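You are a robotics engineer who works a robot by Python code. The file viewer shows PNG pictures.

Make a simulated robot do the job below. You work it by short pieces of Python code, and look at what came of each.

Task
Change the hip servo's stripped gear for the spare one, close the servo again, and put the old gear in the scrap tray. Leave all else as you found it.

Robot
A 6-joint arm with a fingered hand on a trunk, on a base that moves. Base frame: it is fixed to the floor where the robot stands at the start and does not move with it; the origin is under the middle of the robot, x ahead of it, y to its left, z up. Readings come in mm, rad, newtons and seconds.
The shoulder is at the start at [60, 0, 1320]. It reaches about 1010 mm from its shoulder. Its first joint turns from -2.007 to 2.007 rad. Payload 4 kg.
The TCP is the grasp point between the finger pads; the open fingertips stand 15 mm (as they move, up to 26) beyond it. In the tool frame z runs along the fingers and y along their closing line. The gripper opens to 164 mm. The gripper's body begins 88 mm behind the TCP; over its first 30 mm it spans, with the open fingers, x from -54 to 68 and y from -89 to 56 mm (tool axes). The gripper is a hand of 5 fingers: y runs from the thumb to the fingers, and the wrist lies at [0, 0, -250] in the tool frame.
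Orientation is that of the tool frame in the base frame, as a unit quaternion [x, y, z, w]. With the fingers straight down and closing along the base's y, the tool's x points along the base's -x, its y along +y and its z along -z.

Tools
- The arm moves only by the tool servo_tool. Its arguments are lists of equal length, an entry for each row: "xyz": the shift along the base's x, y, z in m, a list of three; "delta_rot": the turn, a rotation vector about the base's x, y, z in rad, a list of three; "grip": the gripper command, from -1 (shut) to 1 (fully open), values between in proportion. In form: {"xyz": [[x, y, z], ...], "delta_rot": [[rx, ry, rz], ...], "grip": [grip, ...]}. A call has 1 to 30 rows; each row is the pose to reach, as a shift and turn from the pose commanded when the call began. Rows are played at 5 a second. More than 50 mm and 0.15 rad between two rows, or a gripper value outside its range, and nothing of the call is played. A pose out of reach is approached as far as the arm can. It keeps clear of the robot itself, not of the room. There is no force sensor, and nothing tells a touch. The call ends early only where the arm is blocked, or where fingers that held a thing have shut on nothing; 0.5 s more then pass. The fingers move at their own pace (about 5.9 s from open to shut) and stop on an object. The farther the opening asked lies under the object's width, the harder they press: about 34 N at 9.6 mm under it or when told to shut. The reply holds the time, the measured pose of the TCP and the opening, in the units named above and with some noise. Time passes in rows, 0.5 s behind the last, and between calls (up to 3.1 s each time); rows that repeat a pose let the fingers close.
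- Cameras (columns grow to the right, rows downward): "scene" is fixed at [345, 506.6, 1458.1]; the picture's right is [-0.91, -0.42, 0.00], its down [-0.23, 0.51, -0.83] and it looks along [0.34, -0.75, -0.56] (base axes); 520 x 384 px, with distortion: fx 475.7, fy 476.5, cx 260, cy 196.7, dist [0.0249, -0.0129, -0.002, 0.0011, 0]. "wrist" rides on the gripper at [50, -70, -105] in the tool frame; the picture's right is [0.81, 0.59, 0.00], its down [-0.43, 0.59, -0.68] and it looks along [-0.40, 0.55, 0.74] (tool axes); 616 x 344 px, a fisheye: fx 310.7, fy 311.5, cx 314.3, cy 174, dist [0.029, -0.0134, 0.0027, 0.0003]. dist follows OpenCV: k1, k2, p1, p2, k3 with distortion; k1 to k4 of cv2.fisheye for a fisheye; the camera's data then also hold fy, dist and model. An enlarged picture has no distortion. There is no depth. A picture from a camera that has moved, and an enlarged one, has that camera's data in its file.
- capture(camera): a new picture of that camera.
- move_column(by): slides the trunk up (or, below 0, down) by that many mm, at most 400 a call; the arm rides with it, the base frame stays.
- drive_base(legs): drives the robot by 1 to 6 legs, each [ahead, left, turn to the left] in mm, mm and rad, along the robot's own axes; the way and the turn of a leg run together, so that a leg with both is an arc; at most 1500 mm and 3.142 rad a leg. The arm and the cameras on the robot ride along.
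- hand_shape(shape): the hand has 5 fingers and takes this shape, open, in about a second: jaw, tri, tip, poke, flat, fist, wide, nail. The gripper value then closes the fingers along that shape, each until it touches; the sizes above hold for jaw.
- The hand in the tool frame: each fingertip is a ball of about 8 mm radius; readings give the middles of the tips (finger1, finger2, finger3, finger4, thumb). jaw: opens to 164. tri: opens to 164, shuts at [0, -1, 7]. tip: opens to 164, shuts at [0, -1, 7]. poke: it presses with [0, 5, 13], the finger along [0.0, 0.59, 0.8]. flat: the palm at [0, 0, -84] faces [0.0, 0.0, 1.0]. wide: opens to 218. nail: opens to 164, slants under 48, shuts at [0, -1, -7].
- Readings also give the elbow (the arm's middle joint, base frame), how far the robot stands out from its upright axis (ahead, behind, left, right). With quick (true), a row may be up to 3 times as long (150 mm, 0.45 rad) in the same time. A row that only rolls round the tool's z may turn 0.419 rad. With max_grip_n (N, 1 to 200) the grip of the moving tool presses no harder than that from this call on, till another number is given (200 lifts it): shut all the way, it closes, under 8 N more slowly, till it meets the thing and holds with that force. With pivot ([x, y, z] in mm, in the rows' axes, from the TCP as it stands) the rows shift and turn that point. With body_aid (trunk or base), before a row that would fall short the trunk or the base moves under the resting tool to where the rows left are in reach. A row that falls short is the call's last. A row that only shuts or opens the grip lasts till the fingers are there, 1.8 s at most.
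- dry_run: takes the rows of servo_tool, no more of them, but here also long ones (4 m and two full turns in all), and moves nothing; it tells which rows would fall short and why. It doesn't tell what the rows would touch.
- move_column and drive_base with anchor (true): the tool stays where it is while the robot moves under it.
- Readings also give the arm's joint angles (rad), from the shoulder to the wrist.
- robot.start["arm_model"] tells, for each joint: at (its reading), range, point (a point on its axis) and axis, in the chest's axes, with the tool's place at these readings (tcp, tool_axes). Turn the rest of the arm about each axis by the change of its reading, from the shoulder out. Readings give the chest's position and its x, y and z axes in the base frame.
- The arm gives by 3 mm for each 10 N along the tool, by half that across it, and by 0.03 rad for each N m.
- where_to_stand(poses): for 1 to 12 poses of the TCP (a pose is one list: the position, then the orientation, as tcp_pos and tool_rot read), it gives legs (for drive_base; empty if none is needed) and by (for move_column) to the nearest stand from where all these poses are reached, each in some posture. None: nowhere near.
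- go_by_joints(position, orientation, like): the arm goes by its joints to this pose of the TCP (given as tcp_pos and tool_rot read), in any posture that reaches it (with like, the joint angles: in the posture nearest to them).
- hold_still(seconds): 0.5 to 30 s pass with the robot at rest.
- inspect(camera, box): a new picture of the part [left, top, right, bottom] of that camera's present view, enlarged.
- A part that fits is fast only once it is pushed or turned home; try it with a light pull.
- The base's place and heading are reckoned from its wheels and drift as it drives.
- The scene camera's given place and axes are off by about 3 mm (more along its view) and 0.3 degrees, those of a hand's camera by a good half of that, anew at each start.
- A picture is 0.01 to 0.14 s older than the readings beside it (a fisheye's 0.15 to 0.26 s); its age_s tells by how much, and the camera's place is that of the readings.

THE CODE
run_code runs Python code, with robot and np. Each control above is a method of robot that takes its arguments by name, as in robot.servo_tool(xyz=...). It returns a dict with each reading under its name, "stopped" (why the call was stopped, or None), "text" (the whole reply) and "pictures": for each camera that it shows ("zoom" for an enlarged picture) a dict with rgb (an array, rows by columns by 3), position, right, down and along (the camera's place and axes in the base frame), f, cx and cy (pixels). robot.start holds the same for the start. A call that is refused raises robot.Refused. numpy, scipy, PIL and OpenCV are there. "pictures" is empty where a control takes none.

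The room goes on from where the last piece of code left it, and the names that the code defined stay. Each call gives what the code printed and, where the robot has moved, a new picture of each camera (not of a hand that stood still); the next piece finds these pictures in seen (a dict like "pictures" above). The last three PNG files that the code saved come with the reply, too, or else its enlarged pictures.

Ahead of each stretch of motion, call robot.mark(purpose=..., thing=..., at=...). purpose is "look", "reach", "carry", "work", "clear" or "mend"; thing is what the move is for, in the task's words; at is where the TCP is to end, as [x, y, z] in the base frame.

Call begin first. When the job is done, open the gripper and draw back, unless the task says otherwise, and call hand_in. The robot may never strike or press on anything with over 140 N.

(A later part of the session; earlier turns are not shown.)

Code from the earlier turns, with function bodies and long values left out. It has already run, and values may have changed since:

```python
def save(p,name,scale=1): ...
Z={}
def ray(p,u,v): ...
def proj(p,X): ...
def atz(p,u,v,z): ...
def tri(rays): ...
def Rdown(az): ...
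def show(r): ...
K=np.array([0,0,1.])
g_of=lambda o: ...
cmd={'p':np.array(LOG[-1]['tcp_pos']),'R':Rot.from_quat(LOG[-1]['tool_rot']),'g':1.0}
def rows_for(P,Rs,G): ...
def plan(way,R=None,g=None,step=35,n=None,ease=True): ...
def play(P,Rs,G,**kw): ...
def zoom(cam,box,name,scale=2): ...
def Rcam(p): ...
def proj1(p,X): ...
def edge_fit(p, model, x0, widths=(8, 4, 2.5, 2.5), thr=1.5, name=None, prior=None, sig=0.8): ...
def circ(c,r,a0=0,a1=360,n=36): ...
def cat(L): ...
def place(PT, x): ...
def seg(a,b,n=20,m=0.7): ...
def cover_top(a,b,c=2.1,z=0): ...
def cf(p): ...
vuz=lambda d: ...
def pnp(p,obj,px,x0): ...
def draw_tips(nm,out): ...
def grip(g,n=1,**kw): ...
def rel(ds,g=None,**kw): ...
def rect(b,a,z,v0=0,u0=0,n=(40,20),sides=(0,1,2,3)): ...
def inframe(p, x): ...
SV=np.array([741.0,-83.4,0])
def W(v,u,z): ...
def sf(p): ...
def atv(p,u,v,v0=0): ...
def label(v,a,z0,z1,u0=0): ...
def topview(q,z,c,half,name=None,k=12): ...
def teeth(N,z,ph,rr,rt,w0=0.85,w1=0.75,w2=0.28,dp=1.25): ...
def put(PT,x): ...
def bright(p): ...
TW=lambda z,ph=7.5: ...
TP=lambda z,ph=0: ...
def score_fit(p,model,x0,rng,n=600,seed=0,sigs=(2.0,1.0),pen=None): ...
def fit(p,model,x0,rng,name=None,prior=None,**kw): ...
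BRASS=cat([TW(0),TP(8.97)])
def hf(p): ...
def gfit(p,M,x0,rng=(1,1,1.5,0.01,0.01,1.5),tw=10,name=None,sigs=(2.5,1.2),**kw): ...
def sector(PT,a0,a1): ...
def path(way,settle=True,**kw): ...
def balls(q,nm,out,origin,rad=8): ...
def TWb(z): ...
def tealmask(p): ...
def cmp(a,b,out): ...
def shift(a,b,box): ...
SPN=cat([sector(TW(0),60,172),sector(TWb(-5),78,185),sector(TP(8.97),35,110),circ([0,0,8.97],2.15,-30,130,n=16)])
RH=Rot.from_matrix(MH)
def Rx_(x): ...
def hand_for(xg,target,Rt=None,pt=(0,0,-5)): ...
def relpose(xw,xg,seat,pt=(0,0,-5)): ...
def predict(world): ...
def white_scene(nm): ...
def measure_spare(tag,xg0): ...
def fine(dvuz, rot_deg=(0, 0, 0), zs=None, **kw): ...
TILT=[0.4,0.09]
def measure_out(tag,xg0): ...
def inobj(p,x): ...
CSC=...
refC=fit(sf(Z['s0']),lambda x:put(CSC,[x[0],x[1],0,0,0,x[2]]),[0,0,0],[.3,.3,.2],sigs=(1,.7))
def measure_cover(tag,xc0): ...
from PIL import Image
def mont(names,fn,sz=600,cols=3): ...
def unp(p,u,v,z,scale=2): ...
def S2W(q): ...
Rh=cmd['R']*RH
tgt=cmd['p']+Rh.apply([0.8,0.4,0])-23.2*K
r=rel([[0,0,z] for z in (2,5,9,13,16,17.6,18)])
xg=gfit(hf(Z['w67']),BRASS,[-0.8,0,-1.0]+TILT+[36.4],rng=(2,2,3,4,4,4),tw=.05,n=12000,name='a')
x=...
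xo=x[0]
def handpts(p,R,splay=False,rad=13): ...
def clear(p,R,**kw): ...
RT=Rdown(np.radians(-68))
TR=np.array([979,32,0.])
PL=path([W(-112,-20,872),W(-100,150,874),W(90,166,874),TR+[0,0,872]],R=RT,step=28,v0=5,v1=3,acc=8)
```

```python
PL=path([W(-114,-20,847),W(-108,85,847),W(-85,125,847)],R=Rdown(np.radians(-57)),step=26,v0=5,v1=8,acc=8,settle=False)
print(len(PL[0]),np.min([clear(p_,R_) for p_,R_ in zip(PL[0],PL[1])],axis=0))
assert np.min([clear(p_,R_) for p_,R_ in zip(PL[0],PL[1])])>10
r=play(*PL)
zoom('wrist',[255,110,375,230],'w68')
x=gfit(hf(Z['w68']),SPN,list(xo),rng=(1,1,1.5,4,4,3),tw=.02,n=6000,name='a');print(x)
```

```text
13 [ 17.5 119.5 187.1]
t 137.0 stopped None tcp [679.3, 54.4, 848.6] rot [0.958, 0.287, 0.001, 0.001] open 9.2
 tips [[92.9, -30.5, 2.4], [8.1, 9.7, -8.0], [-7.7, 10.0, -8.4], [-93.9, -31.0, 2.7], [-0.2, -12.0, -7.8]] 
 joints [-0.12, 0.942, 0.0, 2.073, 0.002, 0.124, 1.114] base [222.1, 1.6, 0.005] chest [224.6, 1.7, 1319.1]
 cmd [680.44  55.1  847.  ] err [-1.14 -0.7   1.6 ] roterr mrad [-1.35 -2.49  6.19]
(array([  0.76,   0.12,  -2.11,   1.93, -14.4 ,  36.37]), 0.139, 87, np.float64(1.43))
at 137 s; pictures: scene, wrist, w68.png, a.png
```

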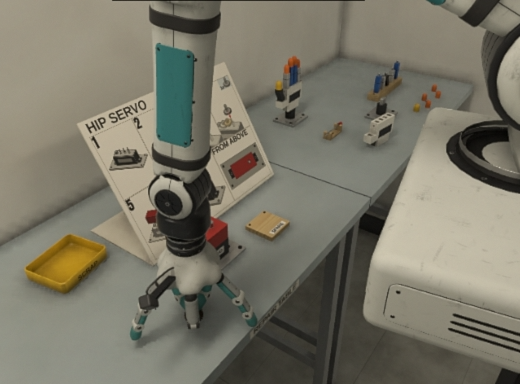

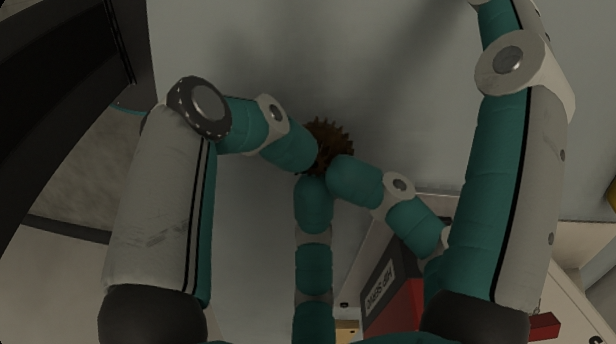

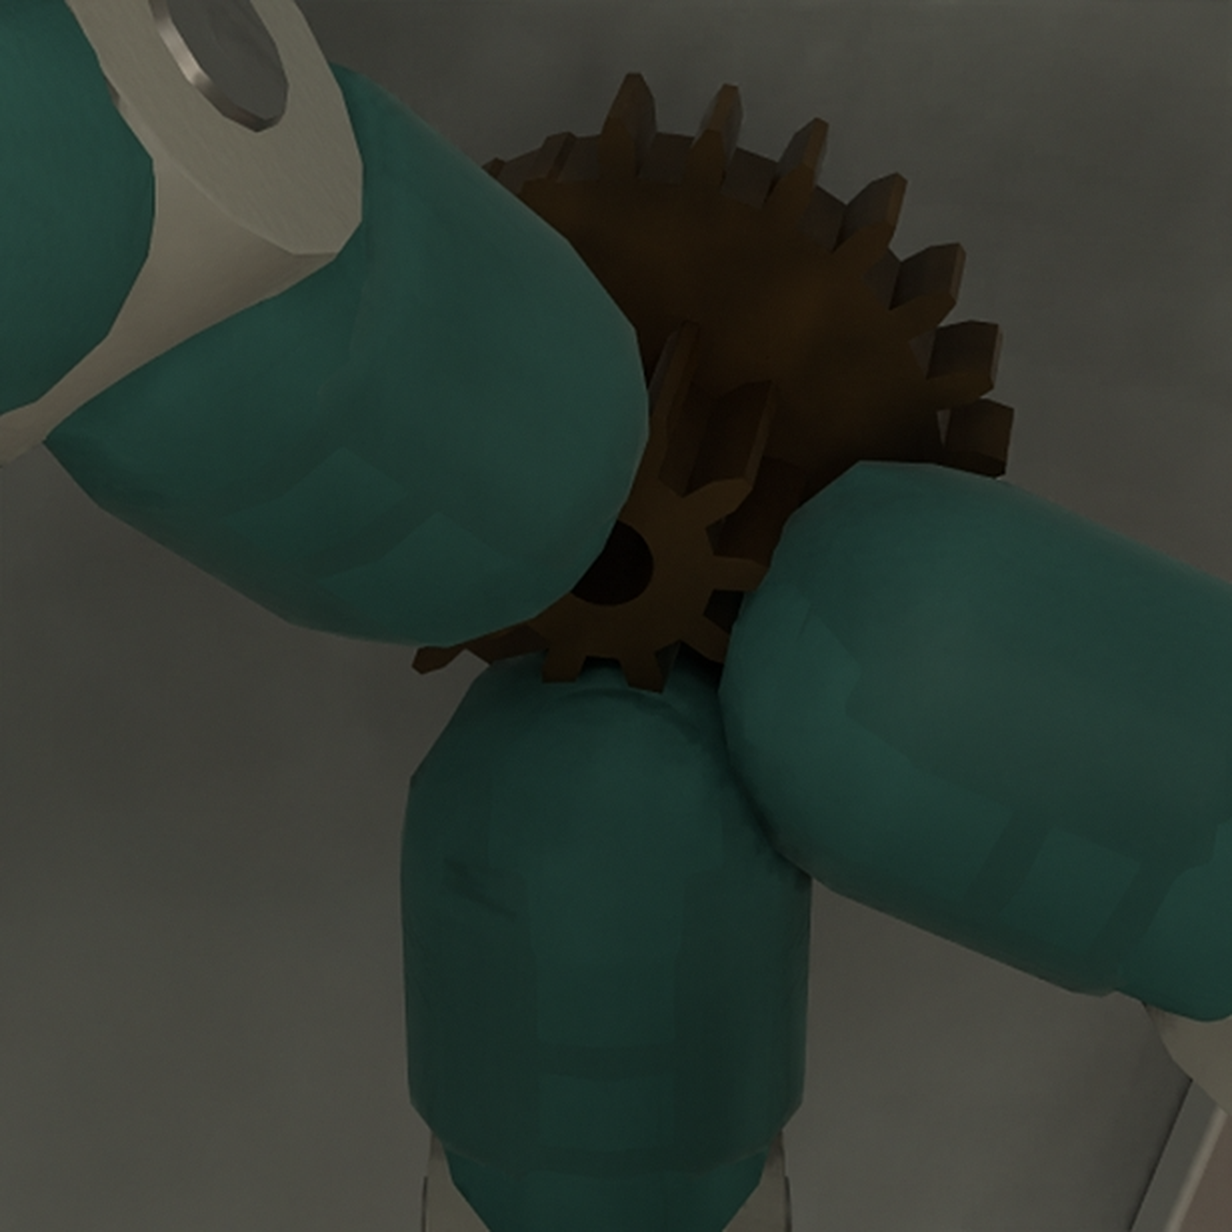

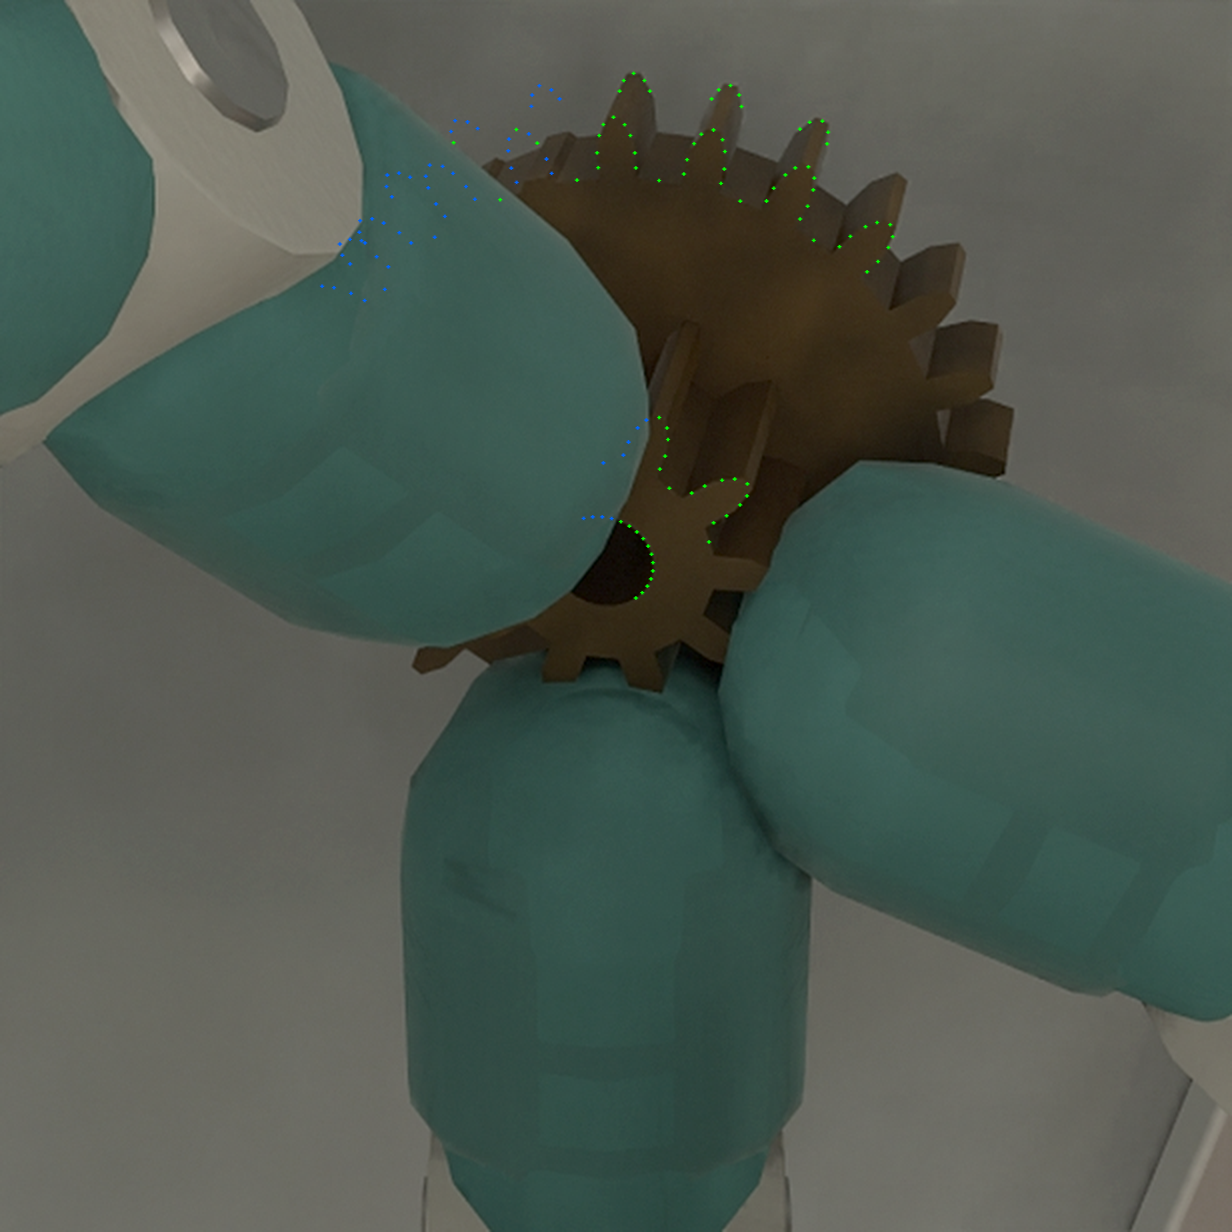

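```python
best=[]
for az in (-57,-62,-68,-74,-80,-86):
    for dx in (-9,-6,-3,0,3):
        for dy in (-9,-6,-3,0,3):
            p_=[979+dx,32+dy,835];R_=Rdown(np.radians(az));c=np.minimum(clear(p_,R_),clear(p_,R_,splay=True,rad=18))
            best.append((c[2],c[1],az,dx,dy))
best=[b for b in best if b[1]>25];best.sort(reverse=True);print(best[:6])
_,_,az,dx,dy=best[0];RT=Rdown(np.radians(az));TR=np.array([979+dx,32+dy,0.])
robot.mark(purpose="carry",thing="old gear",at=(TR+[0,0,835]).tolist())
PL=path([W(20,168,874),W(110,168,876),TR+[-8,2,875],TR+[0,0,858]],R=RT,step=28,v0=8,v1=3,acc=8)
c=np.min([clear(p_,R_) for p_,R_ in zip(PL[0],PL[1])],axis=0);print(len(PL[0]),c)
assert c.min()>10
r=play(*PL)
zoom('scene',[0,190,170,320],'s69');zoom('wrist',[150,0,480,300],'w69');
```

```text
[(np.float64(6.9), np.float64(37.3), -80, 0, -3), (np.float64(6.9), np.float64(36.7), -80, -3, -3), (np.float64(6.9), np.float64(36.2), -80, -6, -3), (np.float64(6.8), np.float64(35.0), -86, 3, -6), (np.float64(6.8), np.float64(34.3), -86, 0, -6), (np.float64(6.8), np.float64(33.8), -86, -3, -6)]
19 [27.4 30.4 16.9]
t 140.9 stopped None tcp [977.4, 27.7, 860.2] rot [0.996, 0.091, -0.001, 0.001] open 9.2
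 tips [[92.9, -30.5, 2.4], [8.1, 9.7, -8.0], [-7.7, 10.0, -8.4], [-93.9, -31.0, 2.7], [-0.2, -12.0, -7.8]] 
 joints [-0.028, 1.412, 0.0, 0.841, -0.002, 0.888, 1.424] base [222.1, 1.6, 0.005] chest [225.0, 1.7, 1319.3]
 cmd [979.  29. 858.] err [-1.6 -1.3  2.2] roterr mrad [-2.17  1.82  7.69]
at 141 s; pictures: scene, wrist, s69.png, w69.png
```

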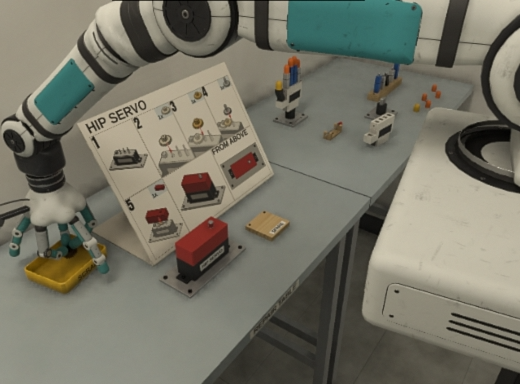

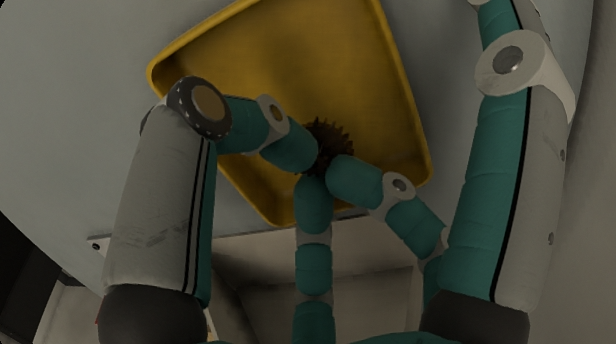

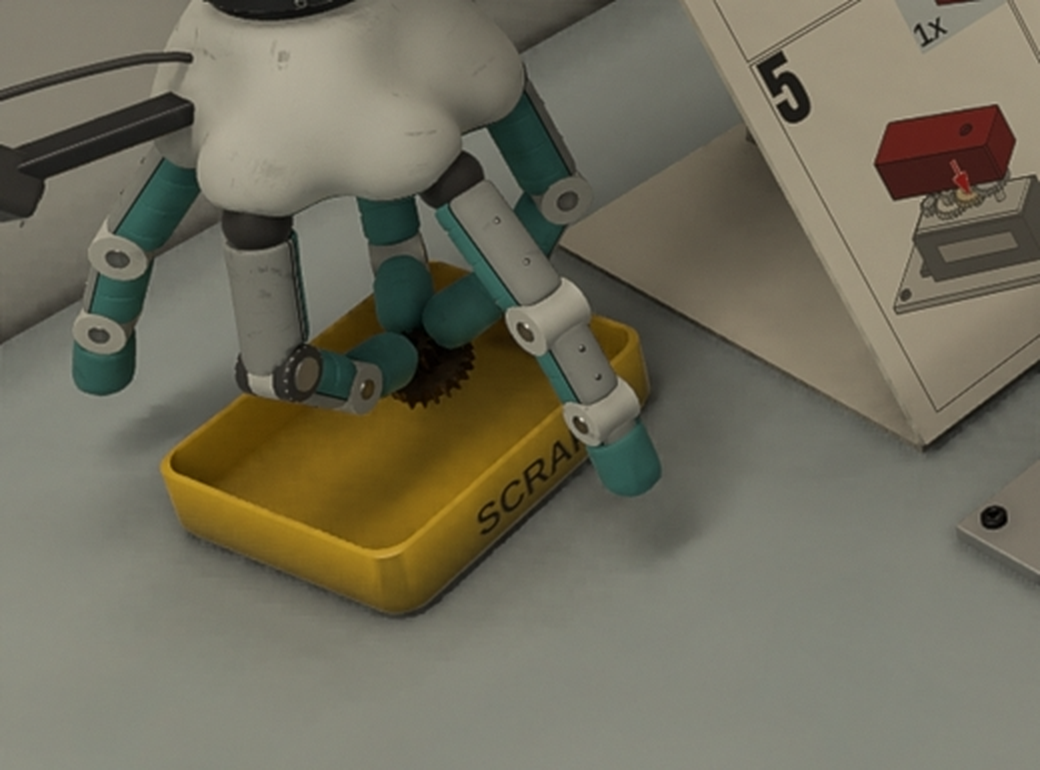

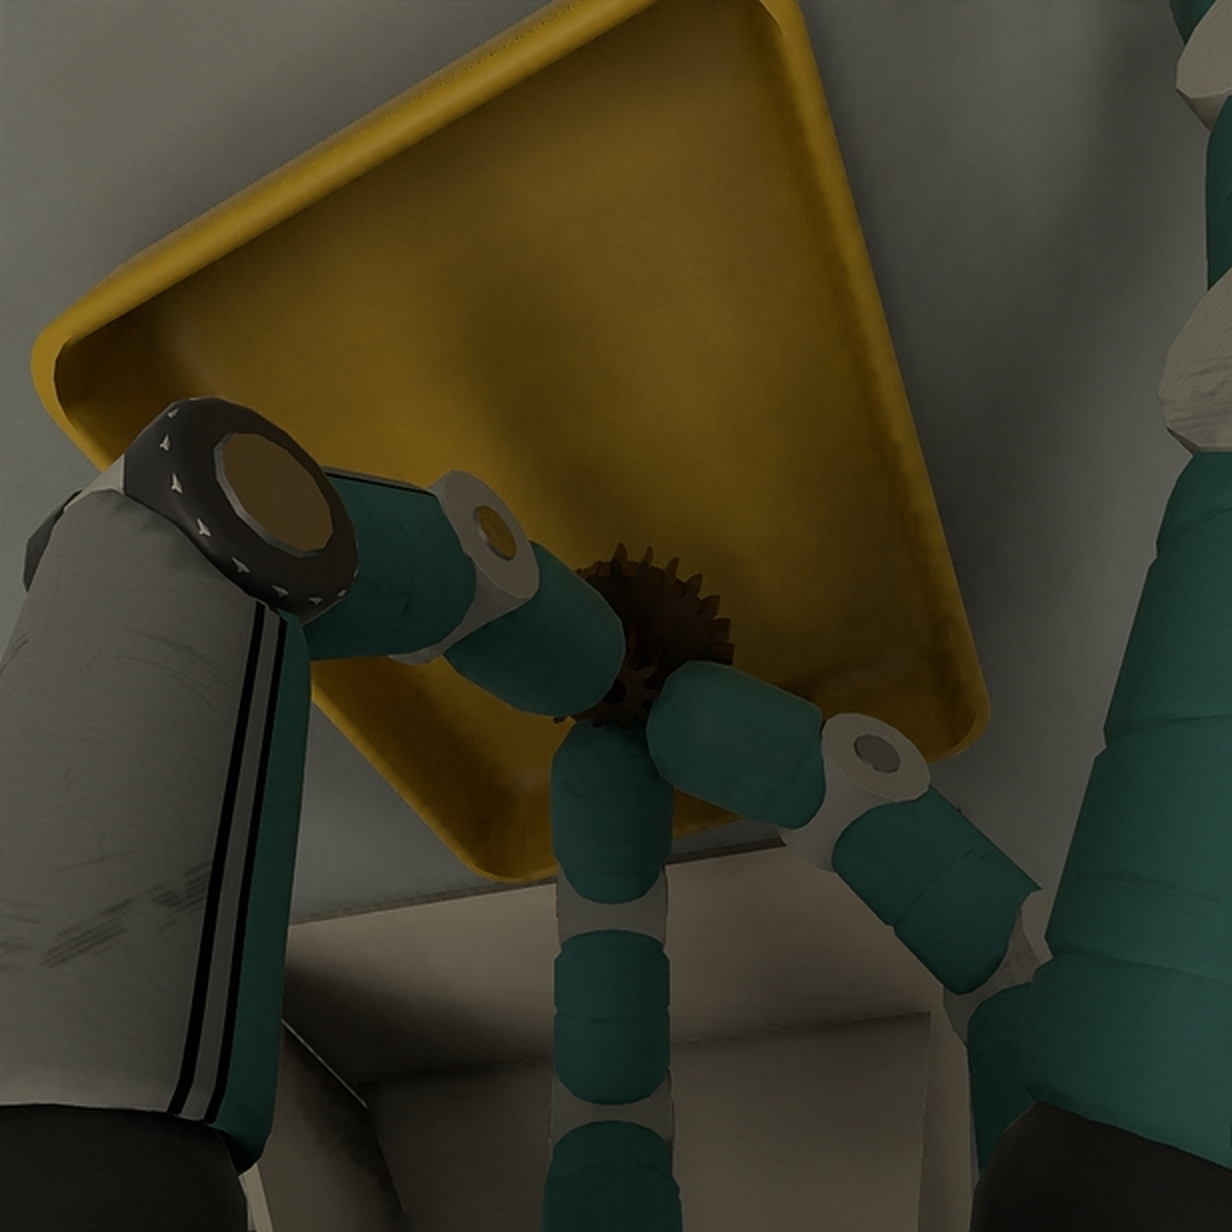

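```python
h=hf(Z['w69']);Rh=cmd['R']*RH
cs=np.array([Rh.apply(unp(h,a,b,843.5-858))+cmd['p'] for a,b in ((25,375),(495,895),(992,738))]);print(cs,np.linalg.norm(np.diff(cs,axis=0),axis=1),(cs[0]+cs[2])/2)
assert np.linalg.norm((cs[0]+cs[2])[:2]/2-[979,31])<8
r=play(*path([TR+[0,0,834.5]],v0=4,step=8,v1=2))
zoom('scene',[10,200,130,310],'s70');zoom('wrist',[150,0,480,300],'w70');
```

```text
[[ 926.12   95.59  843.5 ]
 [ 923.98  -26.07  843.5 ]
 [1025.99  -25.37  843.5 ]] [121.67 102.01] [976.06  35.11 843.5 ]
t 142.8 stopped None tcp [976.9, 28.0, 835.6] rot [0.996, 0.091, 0.0, 0.001] open 9.1
 tips [[92.9, -30.5, 2.4], [6.9, 10.7, -7.8], [-8.1, 10.4, -6.0], [-92.4, -29.4, 2.7], [0.2, -11.7, -7.9]] 
 joints [-0.028, 1.484, 0.0, 0.768, -0.002, 0.892, 1.424] base [222.1, 1.6, 0.005] chest [225.1, 1.7, 1319.3]
 cmd [979.   29.  834.5] err [-2.1 -1.   1.1] roterr mrad [-1.99 -0.17  7.69]
at 143 s; pictures: scene, wrist, s70.png, w70.png
```

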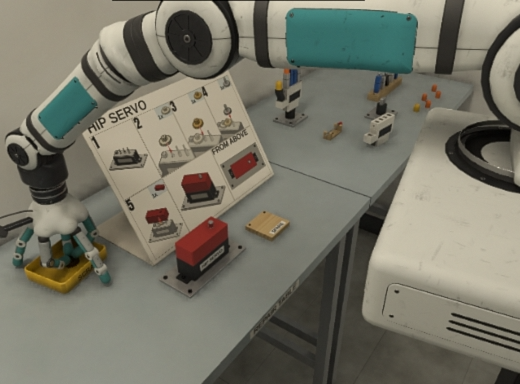

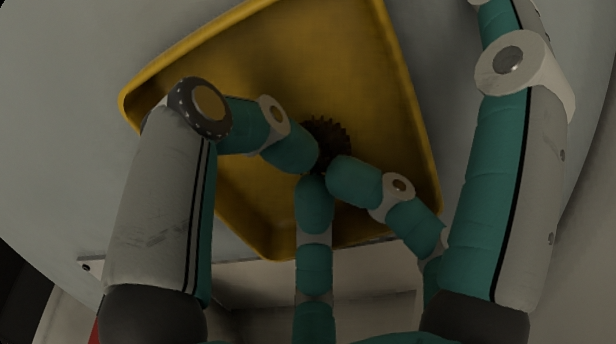

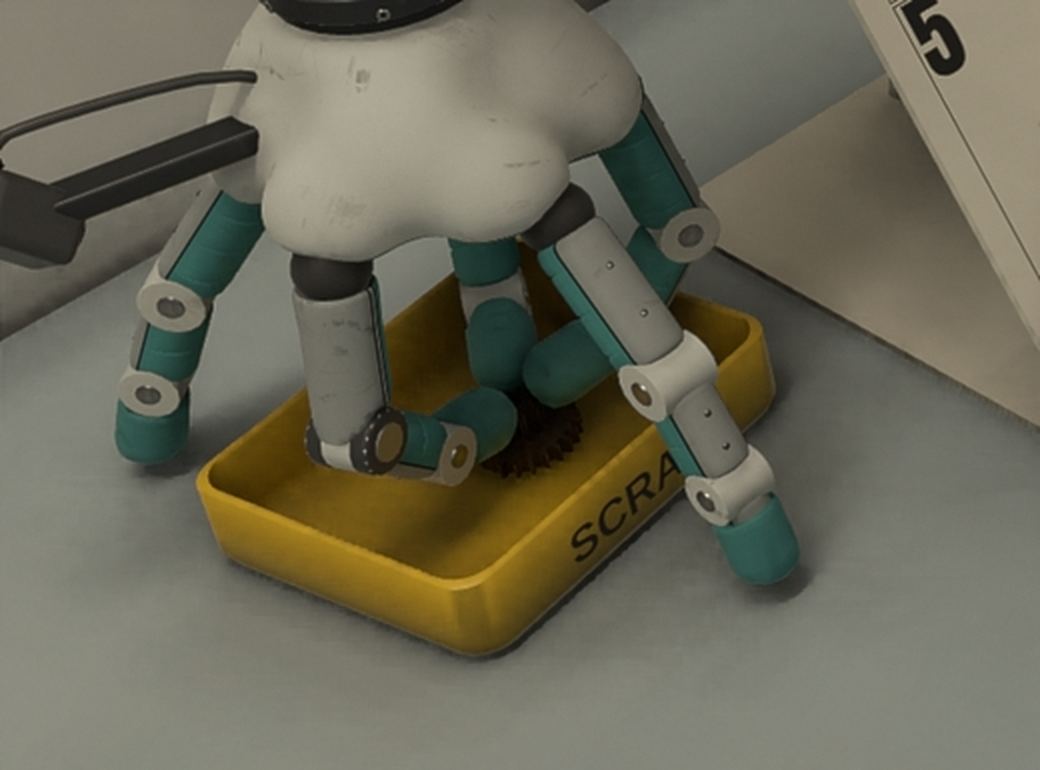

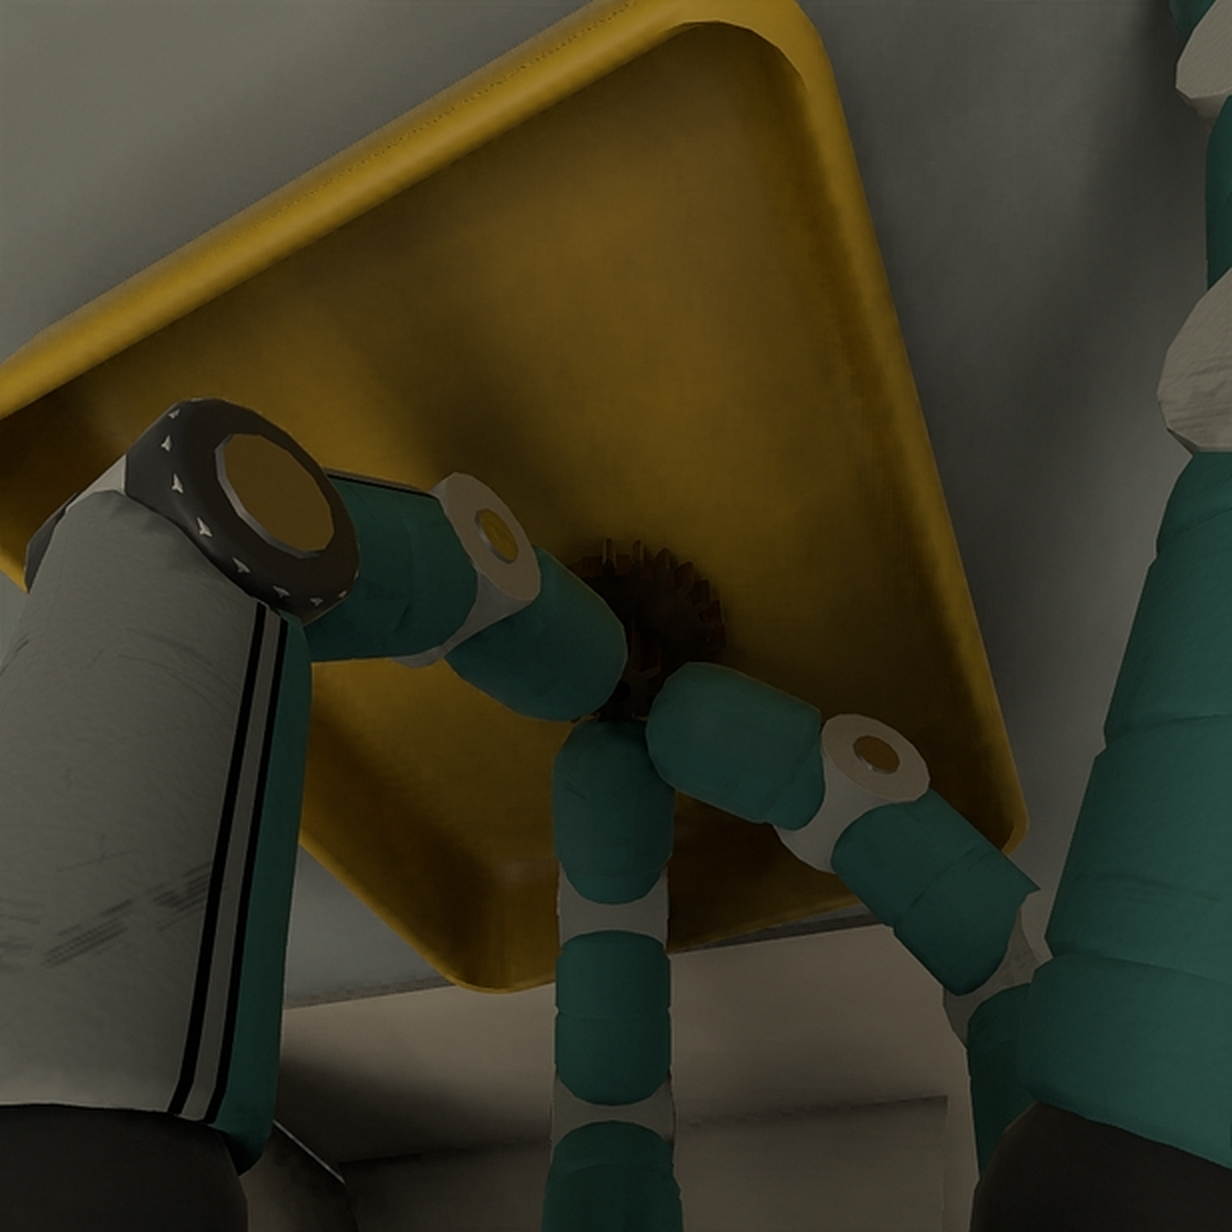

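```python
END=np.array([850,150,985.])
robot.mark(purpose="clear",thing="old gear",at=END.tolist())
r=grip(g_of(22),n=1,max_grip_n=20)
assert r['opening']>17
PL=path([TR+[0,0,895],[930,110,950],END],g=1.0,gfrom=0.36,step=14,v0=4,v1=3,acc=8)
print(len(PL[0]),np.min([clear(p_,R_,splay=True,rad=19+2.8*sum(np.array(PL[2][:i+1])>0)) for i,(p_,R_) in enumerate(zip(PL[0],PL[1]))],axis=0))
r=play(*PL)
zoom('scene',[10,200,170,320],'s71');zoom('scene',[160,195,260,295],'s72');
now=fit(sf(Z['s72']),lambda x:put(CSC,[x[0],x[1],0,0,0,x[2]]),[0,0,0],[1,1,.5],sigs=(1.5,.8));print(' scene',now[0]-refC[0],now[1:])
```

```text
t 144.3 stopped None tcp [977.9, 26.9, 834.8] rot [0.996, 0.091, 0.0, 0.001] open 21.6
 tips [[113.2, -36.3, -10.4], [10.6, 15.0, -7.6], [-11.3, 15.4, -6.7], [-112.7, -36.3, -10.3], [-0.4, -18.2, -7.8]] 
 joints [-0.028, 1.482, 0.0, 0.771, -0.002, 0.888, 1.424] base [222.1, 1.6, 0.005] chest [225.1, 1.7, 1319.3]
 cmd [979.   29.  834.5] err [-1.1 -2.1  0.3] roterr mrad [-1.99 -0.17  7.69]
23 [116.   37.3   8. ]
t 149.0 stopped None tcp [849.1, 149.8, 986.4] rot [0.996, 0.087, -0.002, 0.001] open 164.2
 tips [[113.2, -36.3, -10.4], [53.0, 73.0, 7.1], [-53.5, 72.9, 7.0], [-111.6, -36.3, -10.8], [0.0, -90.4, 7.3]] 
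 joints [-0.246, 0.857, 0.0, 1.583, -0.002, 0.703, 1.653] base [222.1, 1.6, 0.005] chest [225.4, 2.6, 1319.3]
 cmd [850. 150. 985.] err [-0.9 -0.2  1.4] roterr mrad [-2.34  3.81 -0.28]
 scene [-0.02  0.01 -0.19] (0.045, 108, np.float64(4.49))
at 149 s; pictures: scene, wrist, s71.png, s72.png
```

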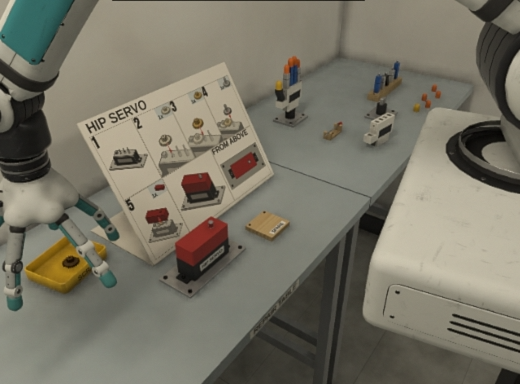

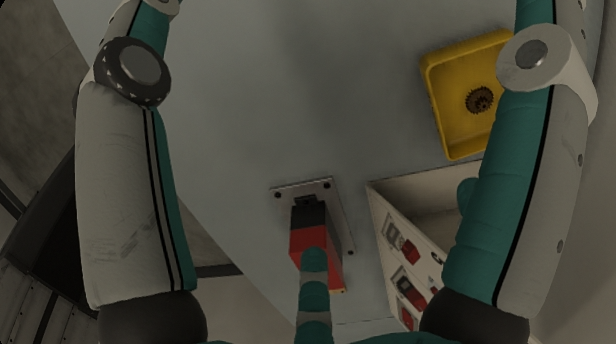

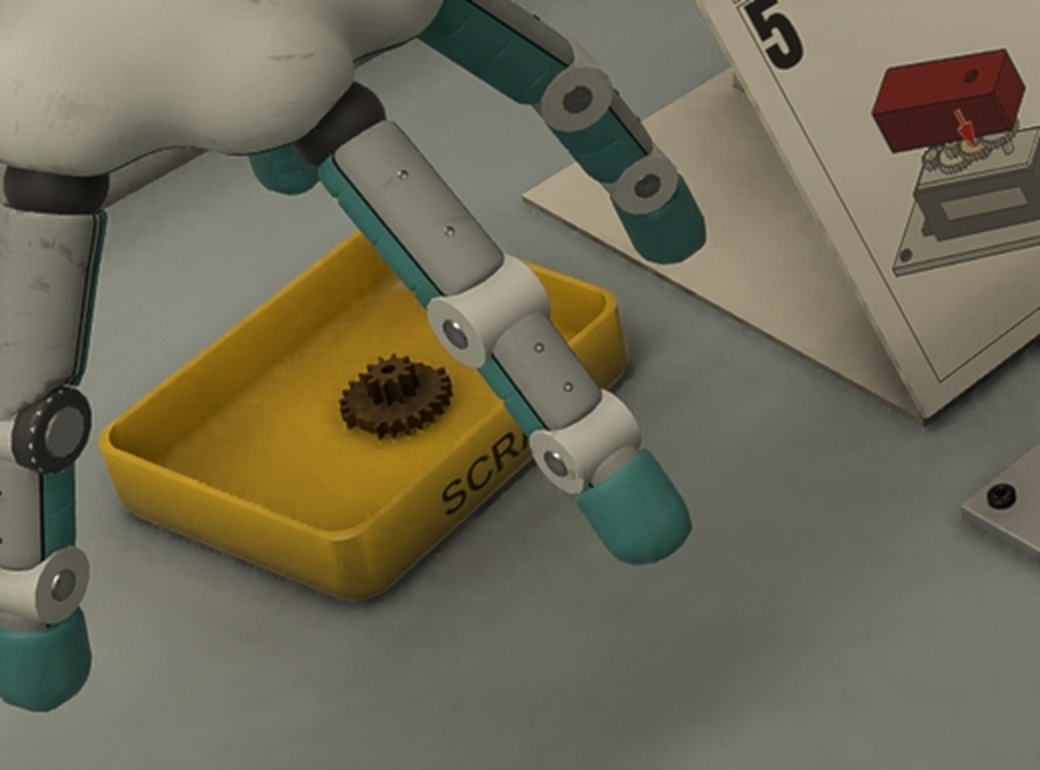

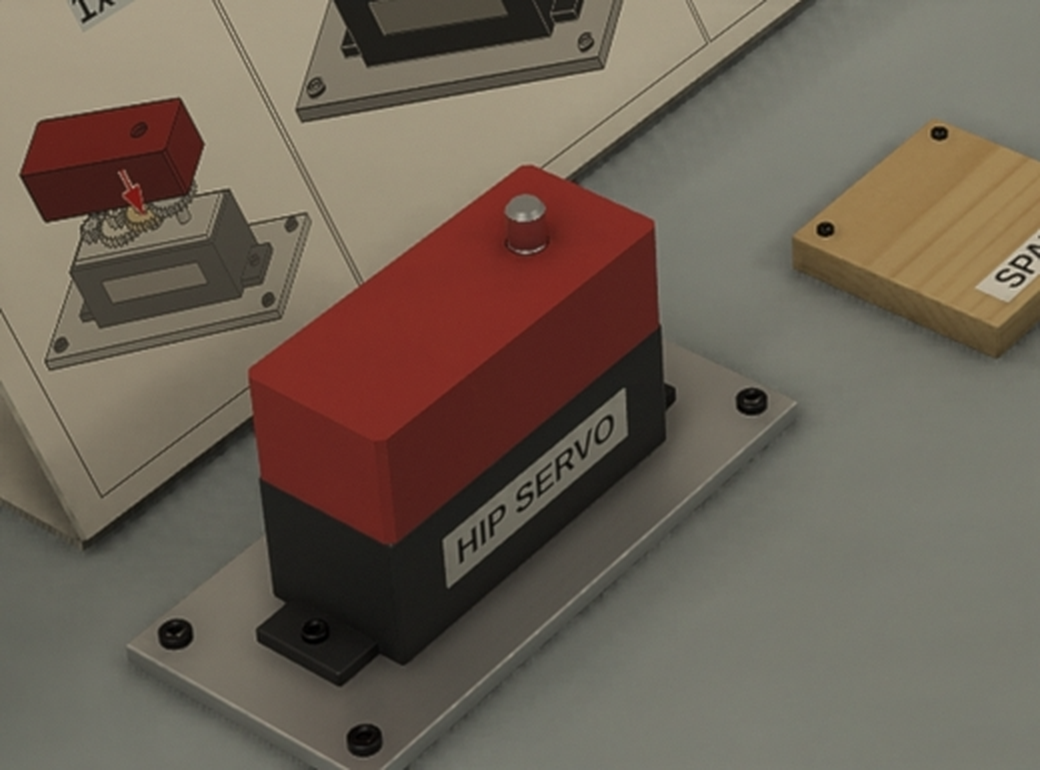

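```python
a=np.array(robot.start['pictures']['scene']['rgb']).astype('uint8');b=np.array(robot.capture(camera='scene')['pictures']['scene']['rgb']).astype('uint8')
Image.fromarray(np.hstack([a,b])).resize((2080,768),Image.LANCZOS).save('cmp.png')
mont(['s0','s72','s48','s49'],'cmp2.png',sz=800,cols=2)
```

```text
at 149 s; pictures: cmp2.png
```

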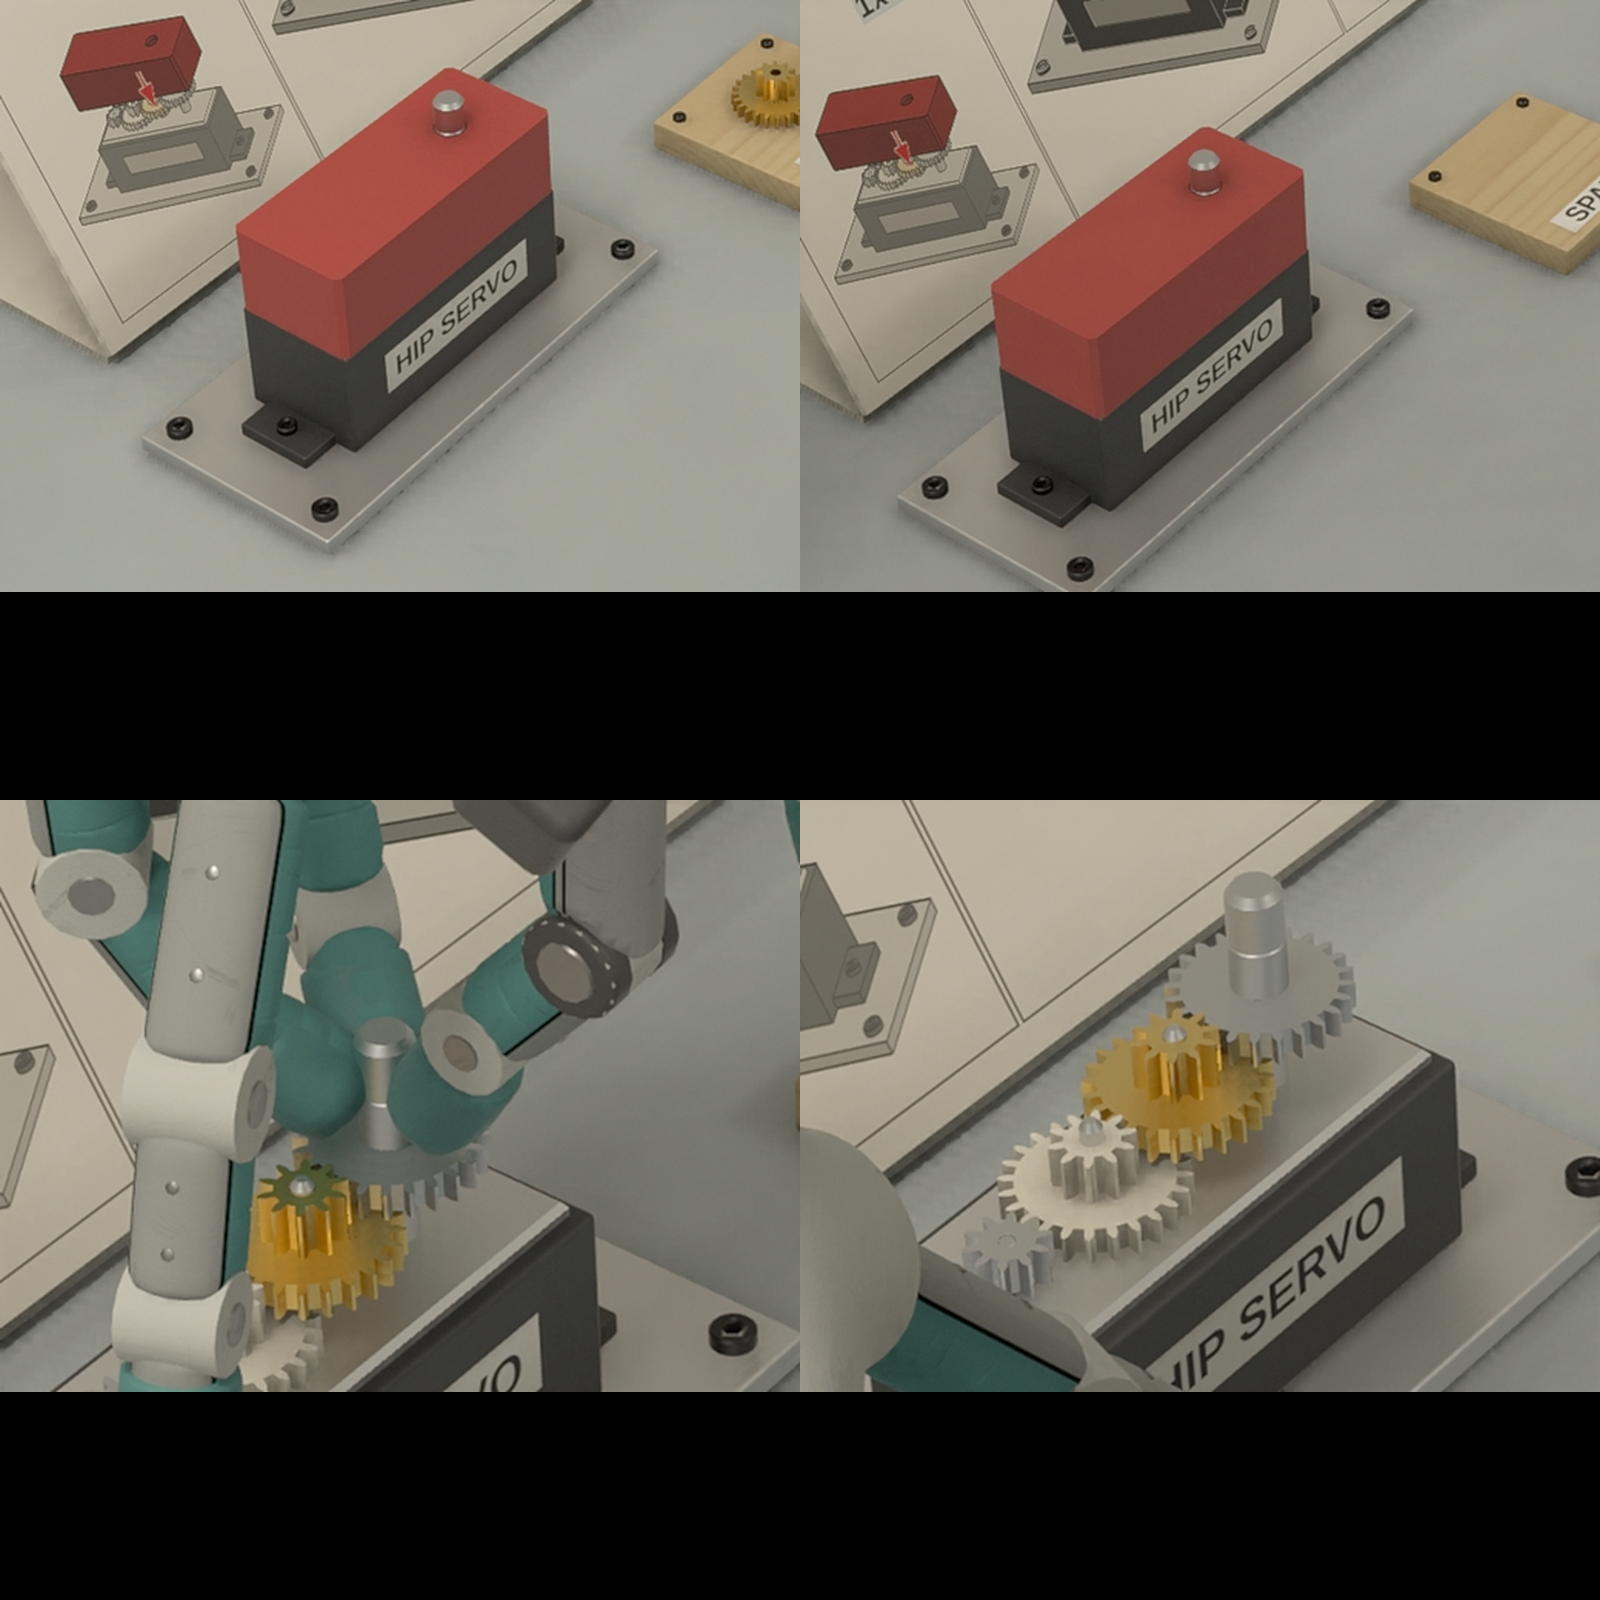

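```python
Image.fromarray(np.hstack([a,b])).resize((1560,576),Image.LANCZOS).save('cmp3.png')
```

```text
at 149 s; pictures: cmp3.png
```

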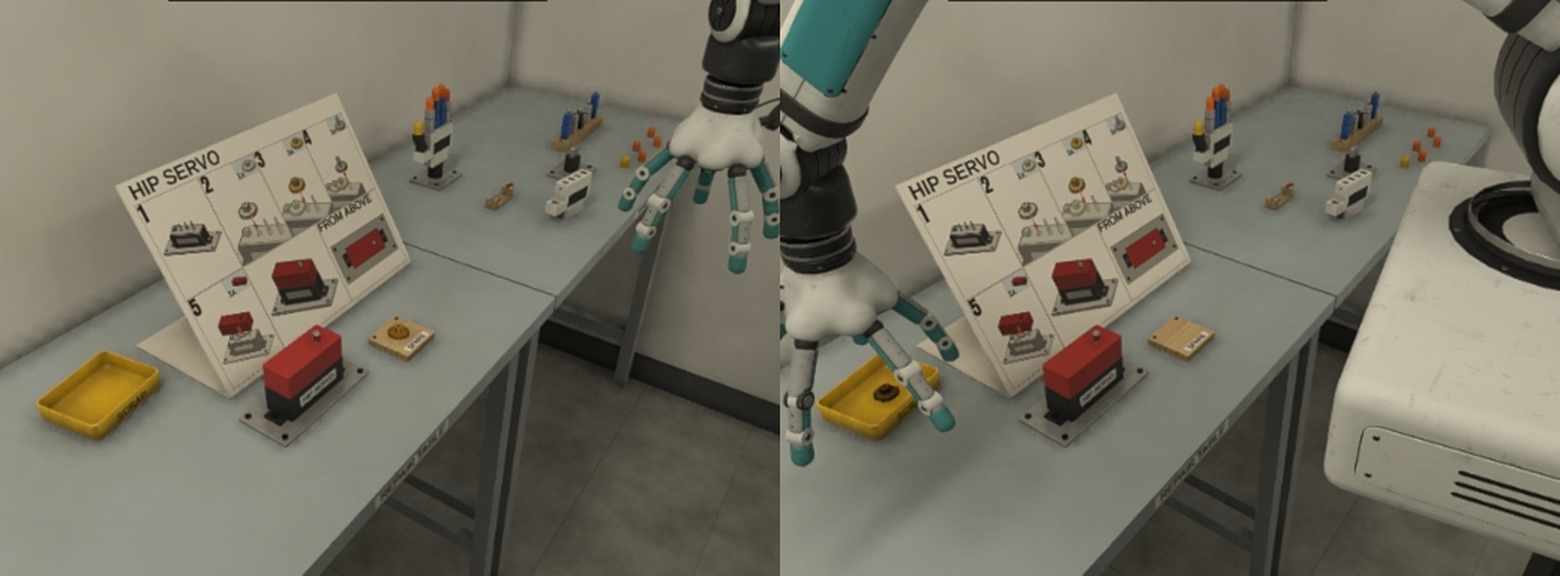

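Request:
hand_in()

```text
Handed in.
```

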